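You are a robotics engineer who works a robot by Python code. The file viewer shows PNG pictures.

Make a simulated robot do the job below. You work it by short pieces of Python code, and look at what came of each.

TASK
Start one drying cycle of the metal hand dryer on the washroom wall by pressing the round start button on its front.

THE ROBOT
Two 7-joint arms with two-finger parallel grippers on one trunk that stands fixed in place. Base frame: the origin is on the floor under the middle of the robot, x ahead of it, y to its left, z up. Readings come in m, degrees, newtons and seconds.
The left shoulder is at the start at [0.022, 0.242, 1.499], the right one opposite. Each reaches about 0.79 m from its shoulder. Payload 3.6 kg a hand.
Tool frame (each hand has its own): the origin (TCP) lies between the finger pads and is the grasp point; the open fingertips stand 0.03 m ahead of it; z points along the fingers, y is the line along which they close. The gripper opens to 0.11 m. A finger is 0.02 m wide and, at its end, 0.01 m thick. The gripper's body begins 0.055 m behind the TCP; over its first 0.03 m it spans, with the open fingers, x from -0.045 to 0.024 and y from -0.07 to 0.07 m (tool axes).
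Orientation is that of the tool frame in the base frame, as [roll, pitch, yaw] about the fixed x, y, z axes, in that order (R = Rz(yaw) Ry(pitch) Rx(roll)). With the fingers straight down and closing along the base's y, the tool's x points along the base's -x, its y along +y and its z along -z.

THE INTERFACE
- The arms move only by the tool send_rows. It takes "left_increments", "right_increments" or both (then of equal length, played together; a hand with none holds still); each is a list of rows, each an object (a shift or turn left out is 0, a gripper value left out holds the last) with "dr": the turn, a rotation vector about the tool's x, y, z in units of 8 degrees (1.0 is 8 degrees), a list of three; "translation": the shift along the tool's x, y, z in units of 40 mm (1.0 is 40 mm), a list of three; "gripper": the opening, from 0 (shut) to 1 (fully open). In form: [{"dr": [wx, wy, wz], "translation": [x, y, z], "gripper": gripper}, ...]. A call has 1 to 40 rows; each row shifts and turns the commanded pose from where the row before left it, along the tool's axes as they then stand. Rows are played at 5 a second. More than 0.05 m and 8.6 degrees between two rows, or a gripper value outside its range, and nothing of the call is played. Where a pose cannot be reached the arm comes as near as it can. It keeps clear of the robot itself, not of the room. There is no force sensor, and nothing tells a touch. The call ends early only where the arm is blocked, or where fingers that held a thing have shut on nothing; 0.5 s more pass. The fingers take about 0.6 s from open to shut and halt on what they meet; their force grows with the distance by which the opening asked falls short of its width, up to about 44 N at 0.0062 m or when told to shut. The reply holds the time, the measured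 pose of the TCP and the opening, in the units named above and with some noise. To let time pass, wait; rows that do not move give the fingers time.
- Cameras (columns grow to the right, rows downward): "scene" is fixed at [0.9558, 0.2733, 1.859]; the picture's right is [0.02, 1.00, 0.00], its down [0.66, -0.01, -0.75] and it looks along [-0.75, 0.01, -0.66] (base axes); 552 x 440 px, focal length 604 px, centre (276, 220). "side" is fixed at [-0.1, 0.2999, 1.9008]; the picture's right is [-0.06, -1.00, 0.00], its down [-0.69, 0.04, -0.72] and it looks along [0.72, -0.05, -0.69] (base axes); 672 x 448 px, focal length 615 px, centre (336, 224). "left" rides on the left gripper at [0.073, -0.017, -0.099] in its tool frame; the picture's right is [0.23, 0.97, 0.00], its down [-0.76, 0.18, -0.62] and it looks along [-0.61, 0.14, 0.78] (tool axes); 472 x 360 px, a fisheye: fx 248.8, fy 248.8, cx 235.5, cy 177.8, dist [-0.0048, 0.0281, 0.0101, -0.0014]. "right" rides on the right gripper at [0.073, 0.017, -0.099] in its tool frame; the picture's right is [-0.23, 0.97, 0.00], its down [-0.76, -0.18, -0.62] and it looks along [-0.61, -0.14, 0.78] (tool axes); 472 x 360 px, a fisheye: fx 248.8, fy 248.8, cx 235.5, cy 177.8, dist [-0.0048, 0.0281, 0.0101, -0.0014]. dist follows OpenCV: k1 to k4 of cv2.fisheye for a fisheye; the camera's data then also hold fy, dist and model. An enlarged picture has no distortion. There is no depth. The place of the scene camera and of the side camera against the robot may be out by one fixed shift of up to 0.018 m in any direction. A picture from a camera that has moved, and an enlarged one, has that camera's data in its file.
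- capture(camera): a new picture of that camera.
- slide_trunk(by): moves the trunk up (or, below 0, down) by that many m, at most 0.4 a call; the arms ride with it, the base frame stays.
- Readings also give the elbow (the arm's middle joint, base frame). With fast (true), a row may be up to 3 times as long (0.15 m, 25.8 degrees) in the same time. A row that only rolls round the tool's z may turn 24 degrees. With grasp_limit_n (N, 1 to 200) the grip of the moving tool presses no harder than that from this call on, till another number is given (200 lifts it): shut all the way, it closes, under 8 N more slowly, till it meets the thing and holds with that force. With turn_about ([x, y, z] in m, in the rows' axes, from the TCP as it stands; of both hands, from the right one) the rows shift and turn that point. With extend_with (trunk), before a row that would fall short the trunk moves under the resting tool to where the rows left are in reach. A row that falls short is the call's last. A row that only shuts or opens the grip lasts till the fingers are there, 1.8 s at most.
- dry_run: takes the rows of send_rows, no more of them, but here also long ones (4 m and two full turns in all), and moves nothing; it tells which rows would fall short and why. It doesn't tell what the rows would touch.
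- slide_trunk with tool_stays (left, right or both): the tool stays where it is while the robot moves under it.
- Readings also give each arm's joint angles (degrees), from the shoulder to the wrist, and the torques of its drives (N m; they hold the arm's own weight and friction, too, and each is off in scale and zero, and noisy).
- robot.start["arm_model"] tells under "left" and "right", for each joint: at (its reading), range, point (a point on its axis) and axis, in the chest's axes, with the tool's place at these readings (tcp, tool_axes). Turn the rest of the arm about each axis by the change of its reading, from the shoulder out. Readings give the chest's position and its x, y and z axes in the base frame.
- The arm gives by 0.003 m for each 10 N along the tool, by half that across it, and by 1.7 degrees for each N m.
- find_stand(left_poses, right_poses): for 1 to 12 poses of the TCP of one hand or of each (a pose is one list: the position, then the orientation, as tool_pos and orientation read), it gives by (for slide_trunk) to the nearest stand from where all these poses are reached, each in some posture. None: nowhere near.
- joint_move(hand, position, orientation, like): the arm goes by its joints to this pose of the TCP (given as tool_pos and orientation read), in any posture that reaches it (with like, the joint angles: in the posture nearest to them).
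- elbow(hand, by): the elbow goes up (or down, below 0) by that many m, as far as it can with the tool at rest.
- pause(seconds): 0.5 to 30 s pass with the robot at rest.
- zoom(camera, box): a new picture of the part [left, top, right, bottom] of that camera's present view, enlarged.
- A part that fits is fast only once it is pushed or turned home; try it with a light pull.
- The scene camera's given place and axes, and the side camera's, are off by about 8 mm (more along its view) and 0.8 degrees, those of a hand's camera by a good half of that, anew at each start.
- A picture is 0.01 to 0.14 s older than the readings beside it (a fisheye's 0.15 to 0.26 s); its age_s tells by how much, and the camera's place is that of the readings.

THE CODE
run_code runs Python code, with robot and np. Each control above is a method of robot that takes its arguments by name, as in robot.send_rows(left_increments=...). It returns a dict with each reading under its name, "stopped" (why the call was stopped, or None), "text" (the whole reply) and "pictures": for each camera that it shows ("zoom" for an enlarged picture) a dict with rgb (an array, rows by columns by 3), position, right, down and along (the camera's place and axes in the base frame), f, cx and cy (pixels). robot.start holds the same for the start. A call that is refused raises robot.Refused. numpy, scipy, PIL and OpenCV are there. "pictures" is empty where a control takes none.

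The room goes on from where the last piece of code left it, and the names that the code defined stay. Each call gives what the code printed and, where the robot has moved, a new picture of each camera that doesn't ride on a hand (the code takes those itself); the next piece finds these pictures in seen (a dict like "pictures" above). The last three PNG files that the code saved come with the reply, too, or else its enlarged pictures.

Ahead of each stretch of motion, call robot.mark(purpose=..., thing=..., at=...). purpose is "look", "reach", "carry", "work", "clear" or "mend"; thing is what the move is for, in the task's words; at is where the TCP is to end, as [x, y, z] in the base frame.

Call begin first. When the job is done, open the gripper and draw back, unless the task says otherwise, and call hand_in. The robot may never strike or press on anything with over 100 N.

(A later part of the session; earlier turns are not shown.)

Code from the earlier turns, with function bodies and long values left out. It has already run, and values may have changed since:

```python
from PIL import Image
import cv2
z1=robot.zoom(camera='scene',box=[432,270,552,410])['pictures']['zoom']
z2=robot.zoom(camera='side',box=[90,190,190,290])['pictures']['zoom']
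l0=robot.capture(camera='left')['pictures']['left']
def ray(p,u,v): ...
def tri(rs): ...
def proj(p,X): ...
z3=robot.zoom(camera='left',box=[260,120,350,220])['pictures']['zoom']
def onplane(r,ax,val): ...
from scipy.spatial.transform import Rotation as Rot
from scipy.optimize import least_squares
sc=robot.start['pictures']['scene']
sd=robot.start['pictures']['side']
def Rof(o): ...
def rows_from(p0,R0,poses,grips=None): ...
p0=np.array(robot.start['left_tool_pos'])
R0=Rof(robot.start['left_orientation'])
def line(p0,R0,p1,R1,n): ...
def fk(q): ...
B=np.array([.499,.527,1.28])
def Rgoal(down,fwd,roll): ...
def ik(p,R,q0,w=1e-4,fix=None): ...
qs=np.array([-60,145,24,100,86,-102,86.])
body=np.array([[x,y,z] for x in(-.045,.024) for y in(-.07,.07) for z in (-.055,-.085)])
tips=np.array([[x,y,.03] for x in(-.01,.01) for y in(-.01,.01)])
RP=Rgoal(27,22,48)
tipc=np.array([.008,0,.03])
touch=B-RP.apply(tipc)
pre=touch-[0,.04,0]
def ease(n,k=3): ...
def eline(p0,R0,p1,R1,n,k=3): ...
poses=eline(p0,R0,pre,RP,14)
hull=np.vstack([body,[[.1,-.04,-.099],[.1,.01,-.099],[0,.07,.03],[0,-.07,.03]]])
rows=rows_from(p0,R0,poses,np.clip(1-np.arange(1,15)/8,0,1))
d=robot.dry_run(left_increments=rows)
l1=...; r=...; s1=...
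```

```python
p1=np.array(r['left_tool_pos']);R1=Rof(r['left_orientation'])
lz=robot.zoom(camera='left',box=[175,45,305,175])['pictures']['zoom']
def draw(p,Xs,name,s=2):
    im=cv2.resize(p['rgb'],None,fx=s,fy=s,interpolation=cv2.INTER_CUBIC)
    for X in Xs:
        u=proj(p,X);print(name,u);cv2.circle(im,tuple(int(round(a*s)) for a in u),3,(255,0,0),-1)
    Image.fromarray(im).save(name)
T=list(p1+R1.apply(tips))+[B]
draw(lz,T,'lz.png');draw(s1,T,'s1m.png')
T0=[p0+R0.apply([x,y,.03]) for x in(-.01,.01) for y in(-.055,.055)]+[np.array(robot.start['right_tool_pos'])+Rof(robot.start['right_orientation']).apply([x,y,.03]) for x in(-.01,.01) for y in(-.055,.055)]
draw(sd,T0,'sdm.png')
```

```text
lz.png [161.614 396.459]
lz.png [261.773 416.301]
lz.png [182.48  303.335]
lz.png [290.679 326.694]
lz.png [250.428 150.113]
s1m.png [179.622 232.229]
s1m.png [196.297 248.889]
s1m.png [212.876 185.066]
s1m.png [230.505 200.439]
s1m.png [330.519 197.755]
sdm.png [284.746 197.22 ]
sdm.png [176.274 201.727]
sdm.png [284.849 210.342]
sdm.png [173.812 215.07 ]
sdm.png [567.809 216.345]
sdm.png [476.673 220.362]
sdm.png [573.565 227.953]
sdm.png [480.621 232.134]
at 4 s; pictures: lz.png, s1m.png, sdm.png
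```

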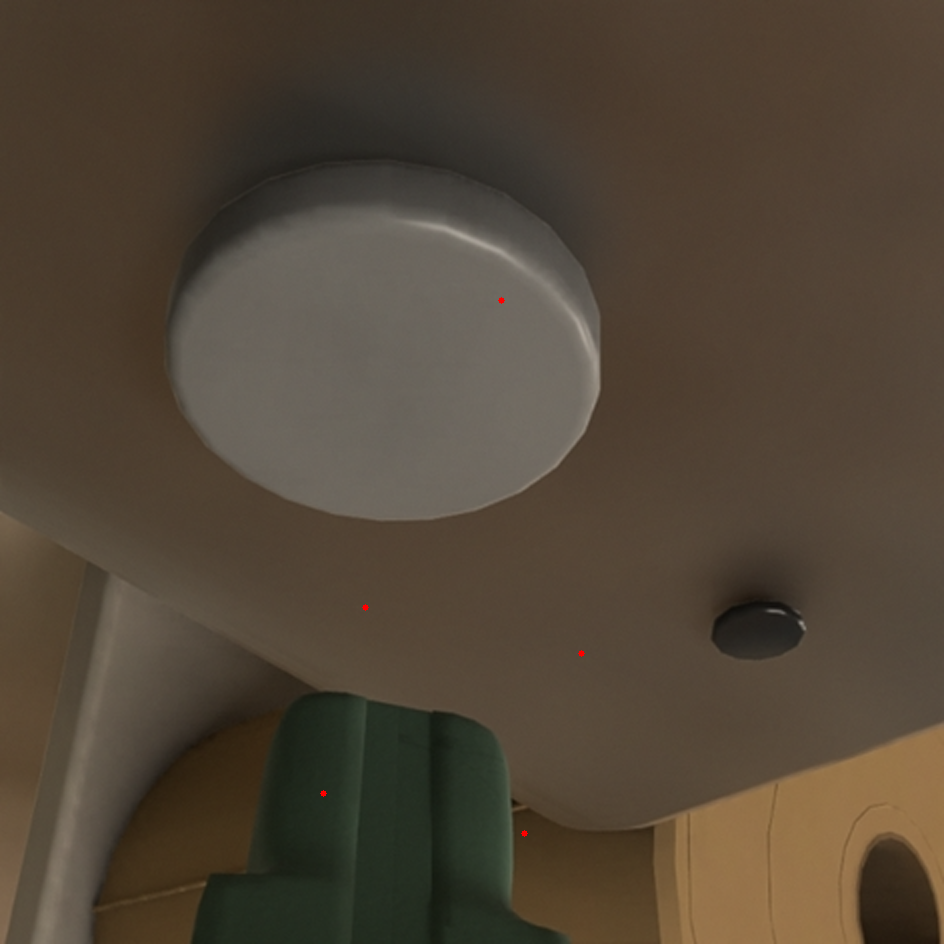

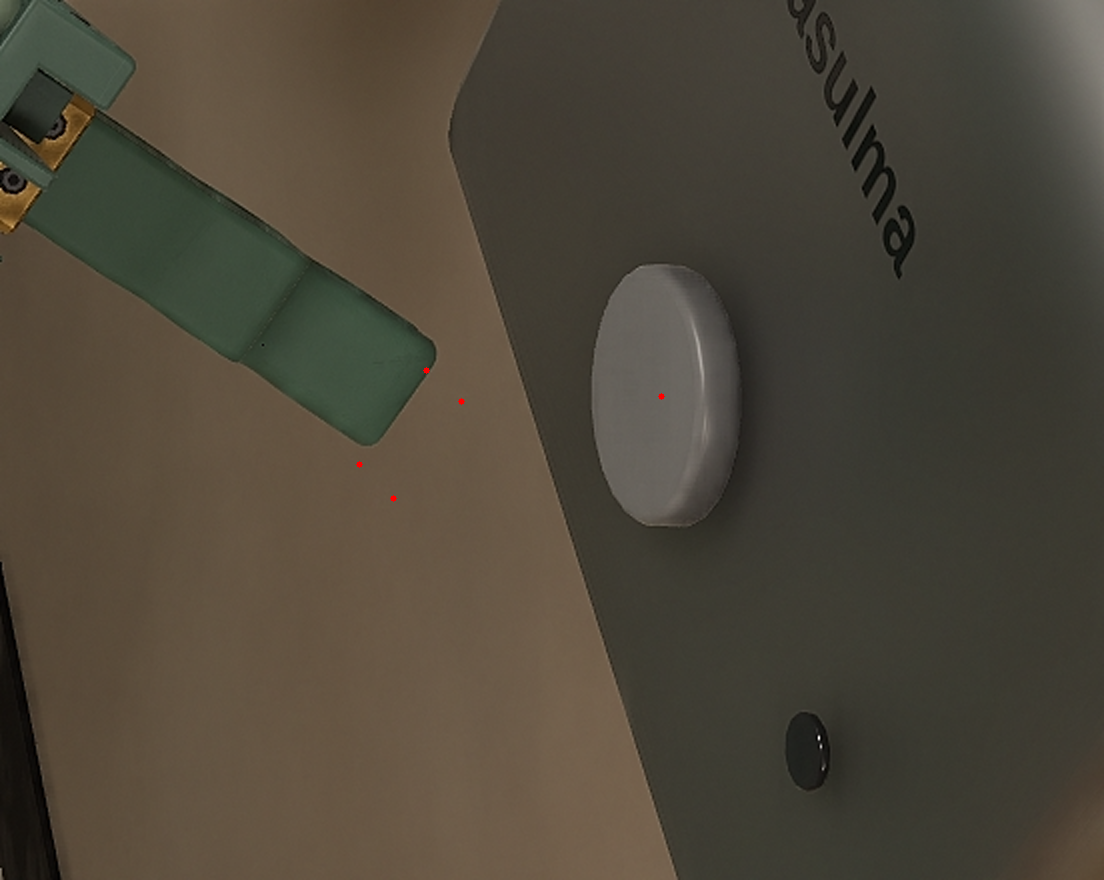

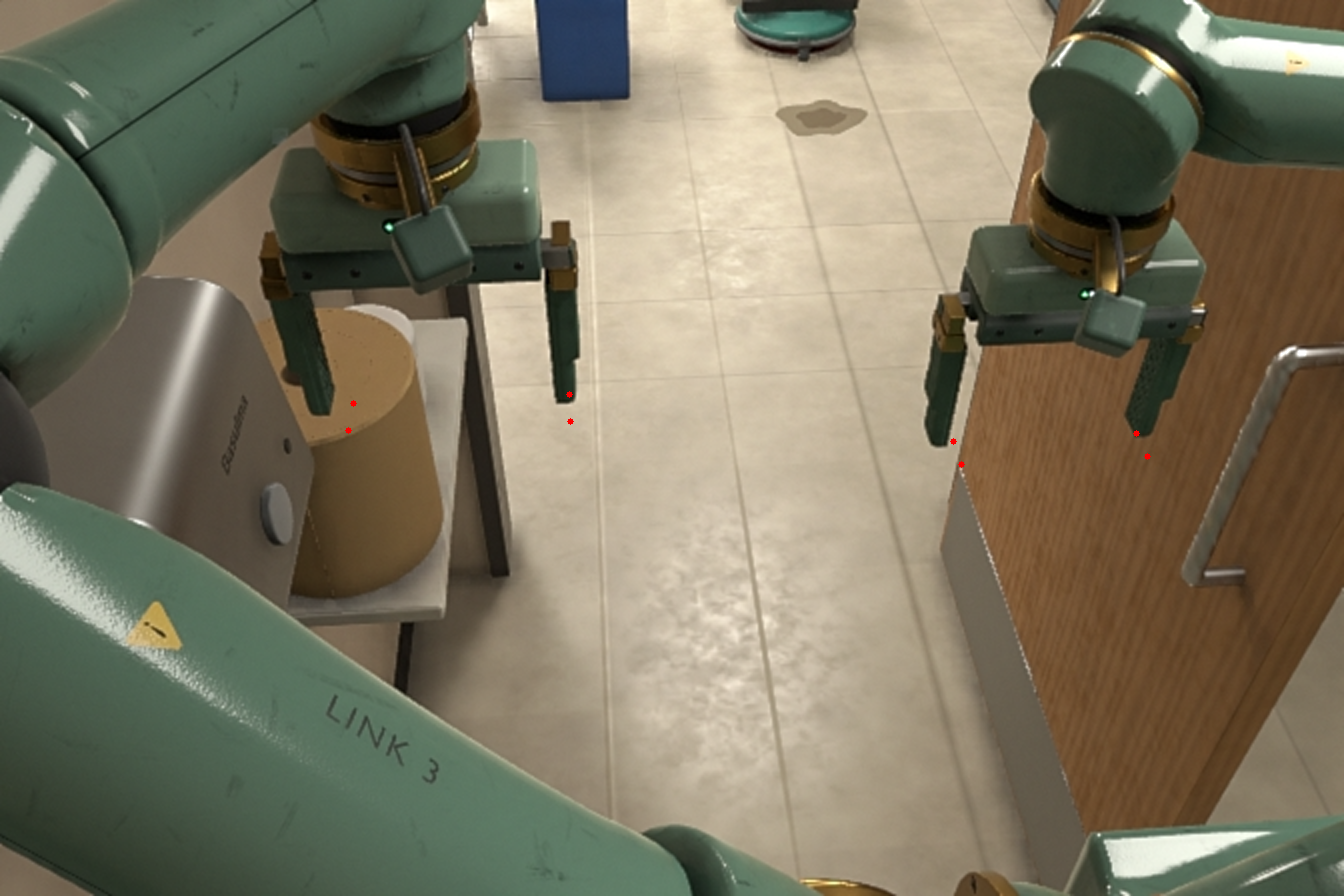

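```python
pr=np.array(robot.start['right_tool_pos']);Rr=Rof(robot.start['right_orientation'])
W0=lambda v:p0+R0.apply(v);W1=lambda v:p1+R1.apply(v);WR=lambda v:pr+Rr.apply(v)
obs=[('l',lz,0,(192.5,181),.7),('l',lz,1,(379,317),.7),('l',lz,W1([.009,0,.0295]),(199,351.5),1),
('l',l1,2,(353,66),2),('l',z3,2,(250,408),2),('s',s1,2,(450,122),1),('d',z2,2,(256,48),1),
('l',l0,W0([.009,-.055,.0295]),(133,122),1.5),('l',z3,W0([.009,.055,.0295]),(288,178),1),('l',z3,W0([-.009,.055,.0295]),(231,283),1),
('l',z3,0,(200,209),.7),('l',z3,1,(150,340),.7),
('s',z1,0,(321,192),.7),('s',z1,1,(391,351),.7),('d',z2,0,(338,300),.7),('d',z2,1,(354,147),.7),
('s',s1,W1([.01,.009,.03]),(221,174),1),('s',s1,W1([-.01,.009,.03]),(186,226),1),
('s',sc,W0([-.009,-.06,.03]),(305,121),1.5),('s',sc,W0([-.009,.06,.03]),(414,121),1.5),('s',sc,WR([-.009,-.06,.03]),(10,206),1.5),('s',sc,WR([-.009,.06,.03]),(117,205),1.5),
('d',sd,W0([.009,-.06,.03]),(282.5,201),1.5),('d',sd,W0([.009,.06,.03]),(160,207),1.5),('d',sd,WR([.009,-.06,.03]),(571.5,218),1.5),('d',sd,WR([.009,.06,.03]),(469,223),1.5)]
ci={'l':0,'s':1,'d':2}
def fixcam(p,c):
    A=np.array([p['right'],p['down'],p['along']]).T;A2=A@Rot.from_rotvec(c[3:]).as_matrix()
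    q=dict(p);q['position']=p['position']+A@c[:3];q['right'],q['down'],q['along']=A2.T;return q
def res(x):
    C=x[:18].reshape(3,6);P=x[18:].reshape(-1,3);o=[]
    for k,p,X,uv,s in obs:
        q=fixcam(p,C[ci[k]]);X=P[X] if isinstance(X,int) else X
        o+=list((proj(q,X)-uv)/p['f']*np.linalg.norm(X-q['position'])*1000/s)
    o+=list(C[0]/np.r_[[.004]*3,[.008]*3]);o+=list((C[1:]/np.r_[[.011]*3,[.012]*3]).ravel())
    return np.array(o)
s=least_squares(res,np.r_[np.zeros(18),B,.569,.533,1.28,.53,.54,1.355],x_scale=.01)
C=s.x[:18].reshape(3,6);print(C);print(np.round(s.x[18:].reshape(-1,3),4).tolist());print(np.round(s.fun,1));print(np.sqrt(np.diag(np.linalg.inv(s.jac.T@s.jac)))[18:21]*1000)
print('tip edge now',W1([.009,0,.0295]))
```

```text
[[ 0.005 -0.006  0.005 -0.008  0.     0.005]
 [-0.005  0.003  0.013 -0.01   0.014 -0.004]
 [ 0.009  0.007  0.    -0.003 -0.002  0.006]]
[[0.5005, 0.5284, 1.2696], [0.5706, 0.5342, 1.2689], [0.532, 0.5406, 1.3464]]
[-0.1  1.  -0.3 -1.1  1.5 -0.9  0.2 -0.5 -0.8  1.2 -0.1  0.1 -0.2  0.6  0.3 -0.1 -0.6  0.4 -0.2 -0.3  0.7 -0.3 -0.4  0.4 -0.2 -0.2 -0.3  0.2 -0.4 -0.4  0.3 -0.1  0.9  0.7  1.  -0.4 -0.7  0.3 -1.5
 -0.1  0.5 -0.5  0.1 -0.3 -0.3  0.   0.7 -0.1 -0.2  0.   0.6  0.1  1.2 -1.6  1.1 -0.9  0.1  0.7 -0.5  0.3  1.2 -0.9  1.1 -0.3  0.8  0.6  0.  -0.3 -0.1  0.5]
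[0.734 0.716 0.887]
tip edge now [0.499 0.488 1.283]
at 4 s; pictures: none, as the robot has not moved
```

```python
B2=s.x[18:21].copy();edge=np.array([.009,0,.0295])
touch=B2+[-.001,0,.001]-RP.apply(edge)
ys=np.array([-.035,-.026,-.017,-.010,-.005,-.001,.002,.005,.008,.008]);fr=np.array([.2,.55,.85,1,1,1,1,1,1,1])
pts_=[np.array([p1[0]+(touch[0]-p1[0])*f,touch[1]+y,p1[2]+(touch[2]-p1[2])*f]) for y,f in zip(ys,fr)]
rows=rows_from(p1,RP,[(p,RP) for p in pts_])
d=robot.dry_run(left_increments=rows);print(d['text'],p1,touch,pts_[-1])
if d['text'].startswith('every'):
    robot.mark(purpose='work',thing='round start button of the hand dryer',at=pts_[-1].tolist())
    r2=robot.send_rows(left_increments=rows);print(r2['text'])
    l2=robot.zoom(camera='left',box=[160,70,340,230])['pictures']['zoom'];Image.fromarray(l2['rgb']).save('l2.png')
    s2=robot.zoom(camera='scene',box=[400,275,530,400])['pictures']['zoom'];Image.fromarray(s2['rgb']).save('s2.png')
```

```text
every row is in reach [0.493 0.459 1.29 ] [0.494 0.499 1.278] [0.494 0.507 1.278]
t: 5.8
left_tool_pos: [0.4929, 0.4993, 1.2776]
left_orientation: [127.6, -41.4, 130.5]
left_gripper_width: 0.0
left_joint angles: [-66.2, 136.4, 26.8, 97.6, 74.6, -95.5, 28.3]
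left_joint torques: [14.4, 0.18, 1.01, -4.17, -0.6, -1.73, 0.08]
left_elbow: [0.2483, 0.4472, 1.57]
right_tool_pos: [0.4092, 0.0425, 1.4311]
right_orientation: [179.9, -0.1, 180.0]
right_gripper_width: 0.11
right_joint angles: [111.7, 3.0, -94.9, 80.3, -103.7, 109.6, -139.0]
right_joint torques: [14.79, 2.3, 6.21, -1.3, -0.17, -0.16, -0.04]
right_elbow: [0.3145, -0.2293, 1.6095]
left joints allow a turn about the tool's z of: [200.0, -140.0]
trunk travel left (down, up): [-0.612, 0.151]
chest position: [0.0038, -0.0014, 1.4987]
chest axes: [[1.0, -0.0006, -0.0063], [0.0006, 1.0, 0.0014], [0.0063, -0.0014, 1.0]]
at 6 s; pictures: scene, side, l2.png, s2.png
```

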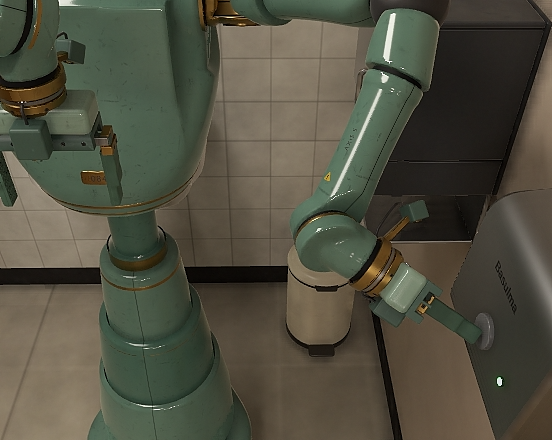

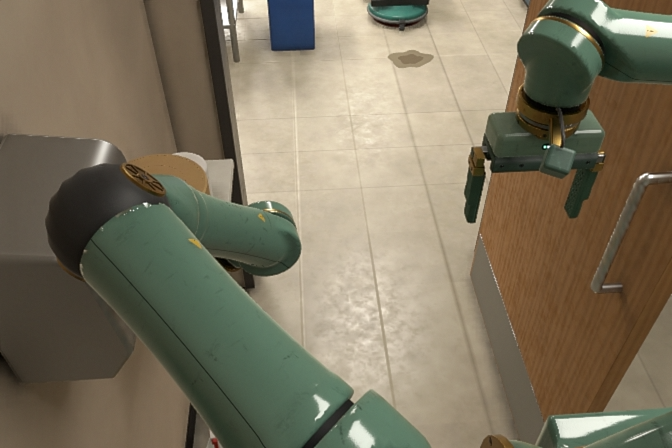

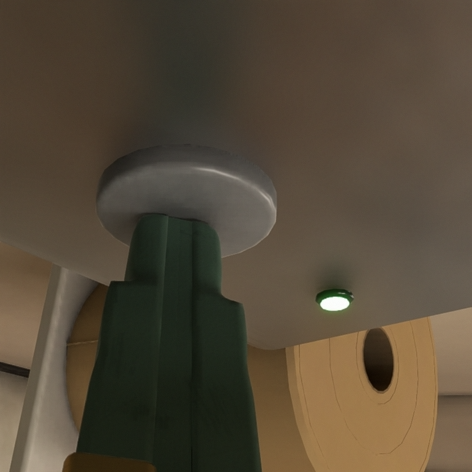

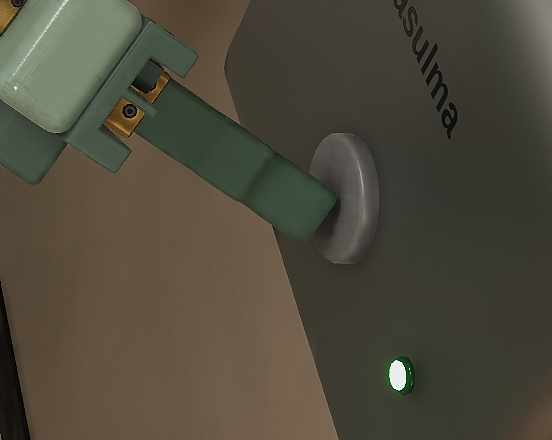

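```python
pc=pts_[-1]
offs=np.array([[0,-.008,0],[0,-.022,.002],[-.004,-.042,.012],[-.012,-.063,.028],[-.021,-.083,.046],[-.029,-.099,.061],[-.033,-.108,.069],[-.035,-.112,.072]])
rows=rows_from(pc,RP,[(pc+o,RP) for o in offs],[0,0,0,.3,.6,1,1,1])
d=robot.dry_run(left_increments=rows);print(d['text'])
if d['text'].startswith('every'):
    robot.mark(purpose='clear',thing='round start button of the hand dryer',at=(pc+offs[-1]).tolist())
    r3=robot.send_rows(left_increments=rows);print(r3['text'])
    s3=robot.zoom(camera='scene',box=[400,275,530,400])['pictures']['zoom'];Image.fromarray(s3['rgb']).save('s3.png')
    l3=robot.capture(camera='left')['pictures']['left'];Image.fromarray(l3['rgb']).save('l3.png')
```

```text
every row is in reach
t: 7.8
left_tool_pos: [0.4565, 0.3927, 1.3494]
left_orientation: [127.7, -41.3, 130.9]
left_gripper_width: 0.11
left_joint angles: [-57.2, 143.0, 34.6, 114.2, 98.8, -119.3, 44.7]
left_joint torques: [12.7, 3.37, 3.69, -1.75, -0.41, -0.71, 0.08]
left_elbow: [0.2557, 0.4163, 1.6173]
right_tool_pos: [0.4087, 0.045, 1.4302]
right_orientation: [180.0, -0.1, 180.0]
right_gripper_width: 0.11
right_joint angles: [111.7, 3.0, -94.9, 80.3, -103.6, 109.6, -139.0]
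right_joint torques: [14.51, 2.45, 6.32, -1.16, -0.21, -0.18, 0.02]
right_elbow: [0.315, -0.2283, 1.6114]
left joints allow a turn about the tool's z of: [220.0, -120.0]
trunk travel left (down, up): [-0.612, 0.151]
chest position: [0.0039, 0.0006, 1.4996]
chest axes: [[1.0, 0.0, -0.0062], [0.0, 1.0, 0.0], [0.0062, 0.0, 1.0]]
at 8 s; pictures: scene, side, s3.png, l3.png
```

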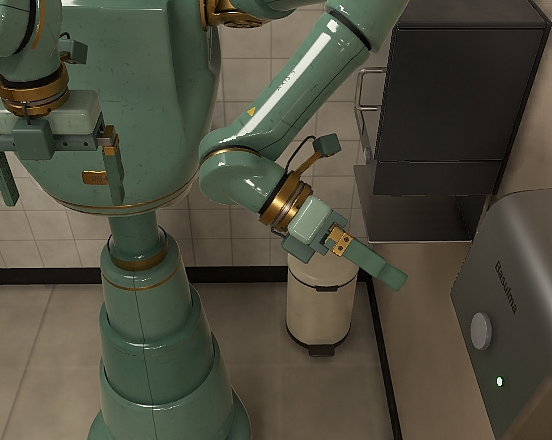

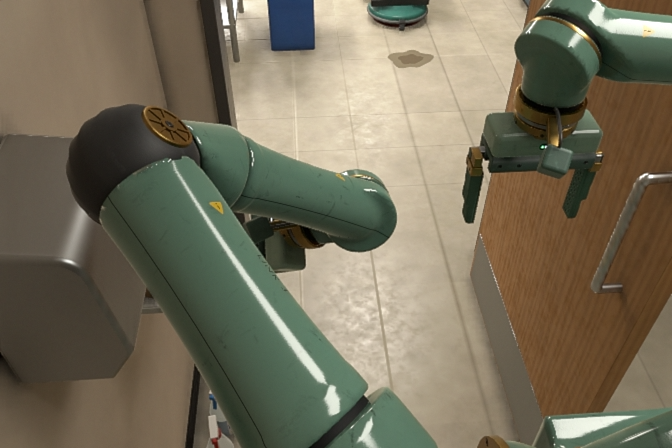

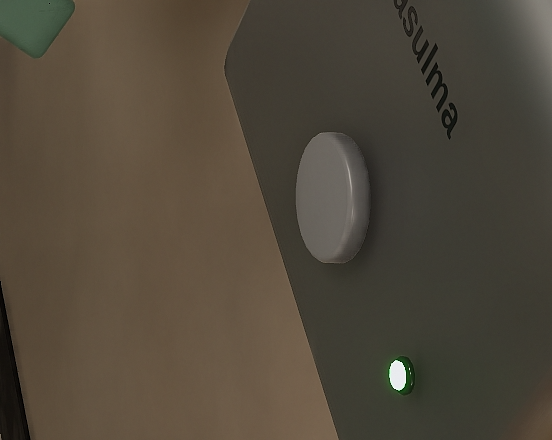

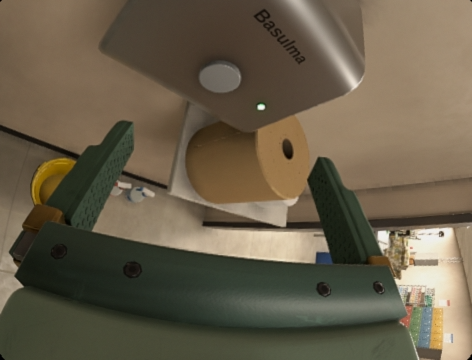

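Request:
hand_in()

```text
Handed in.
```

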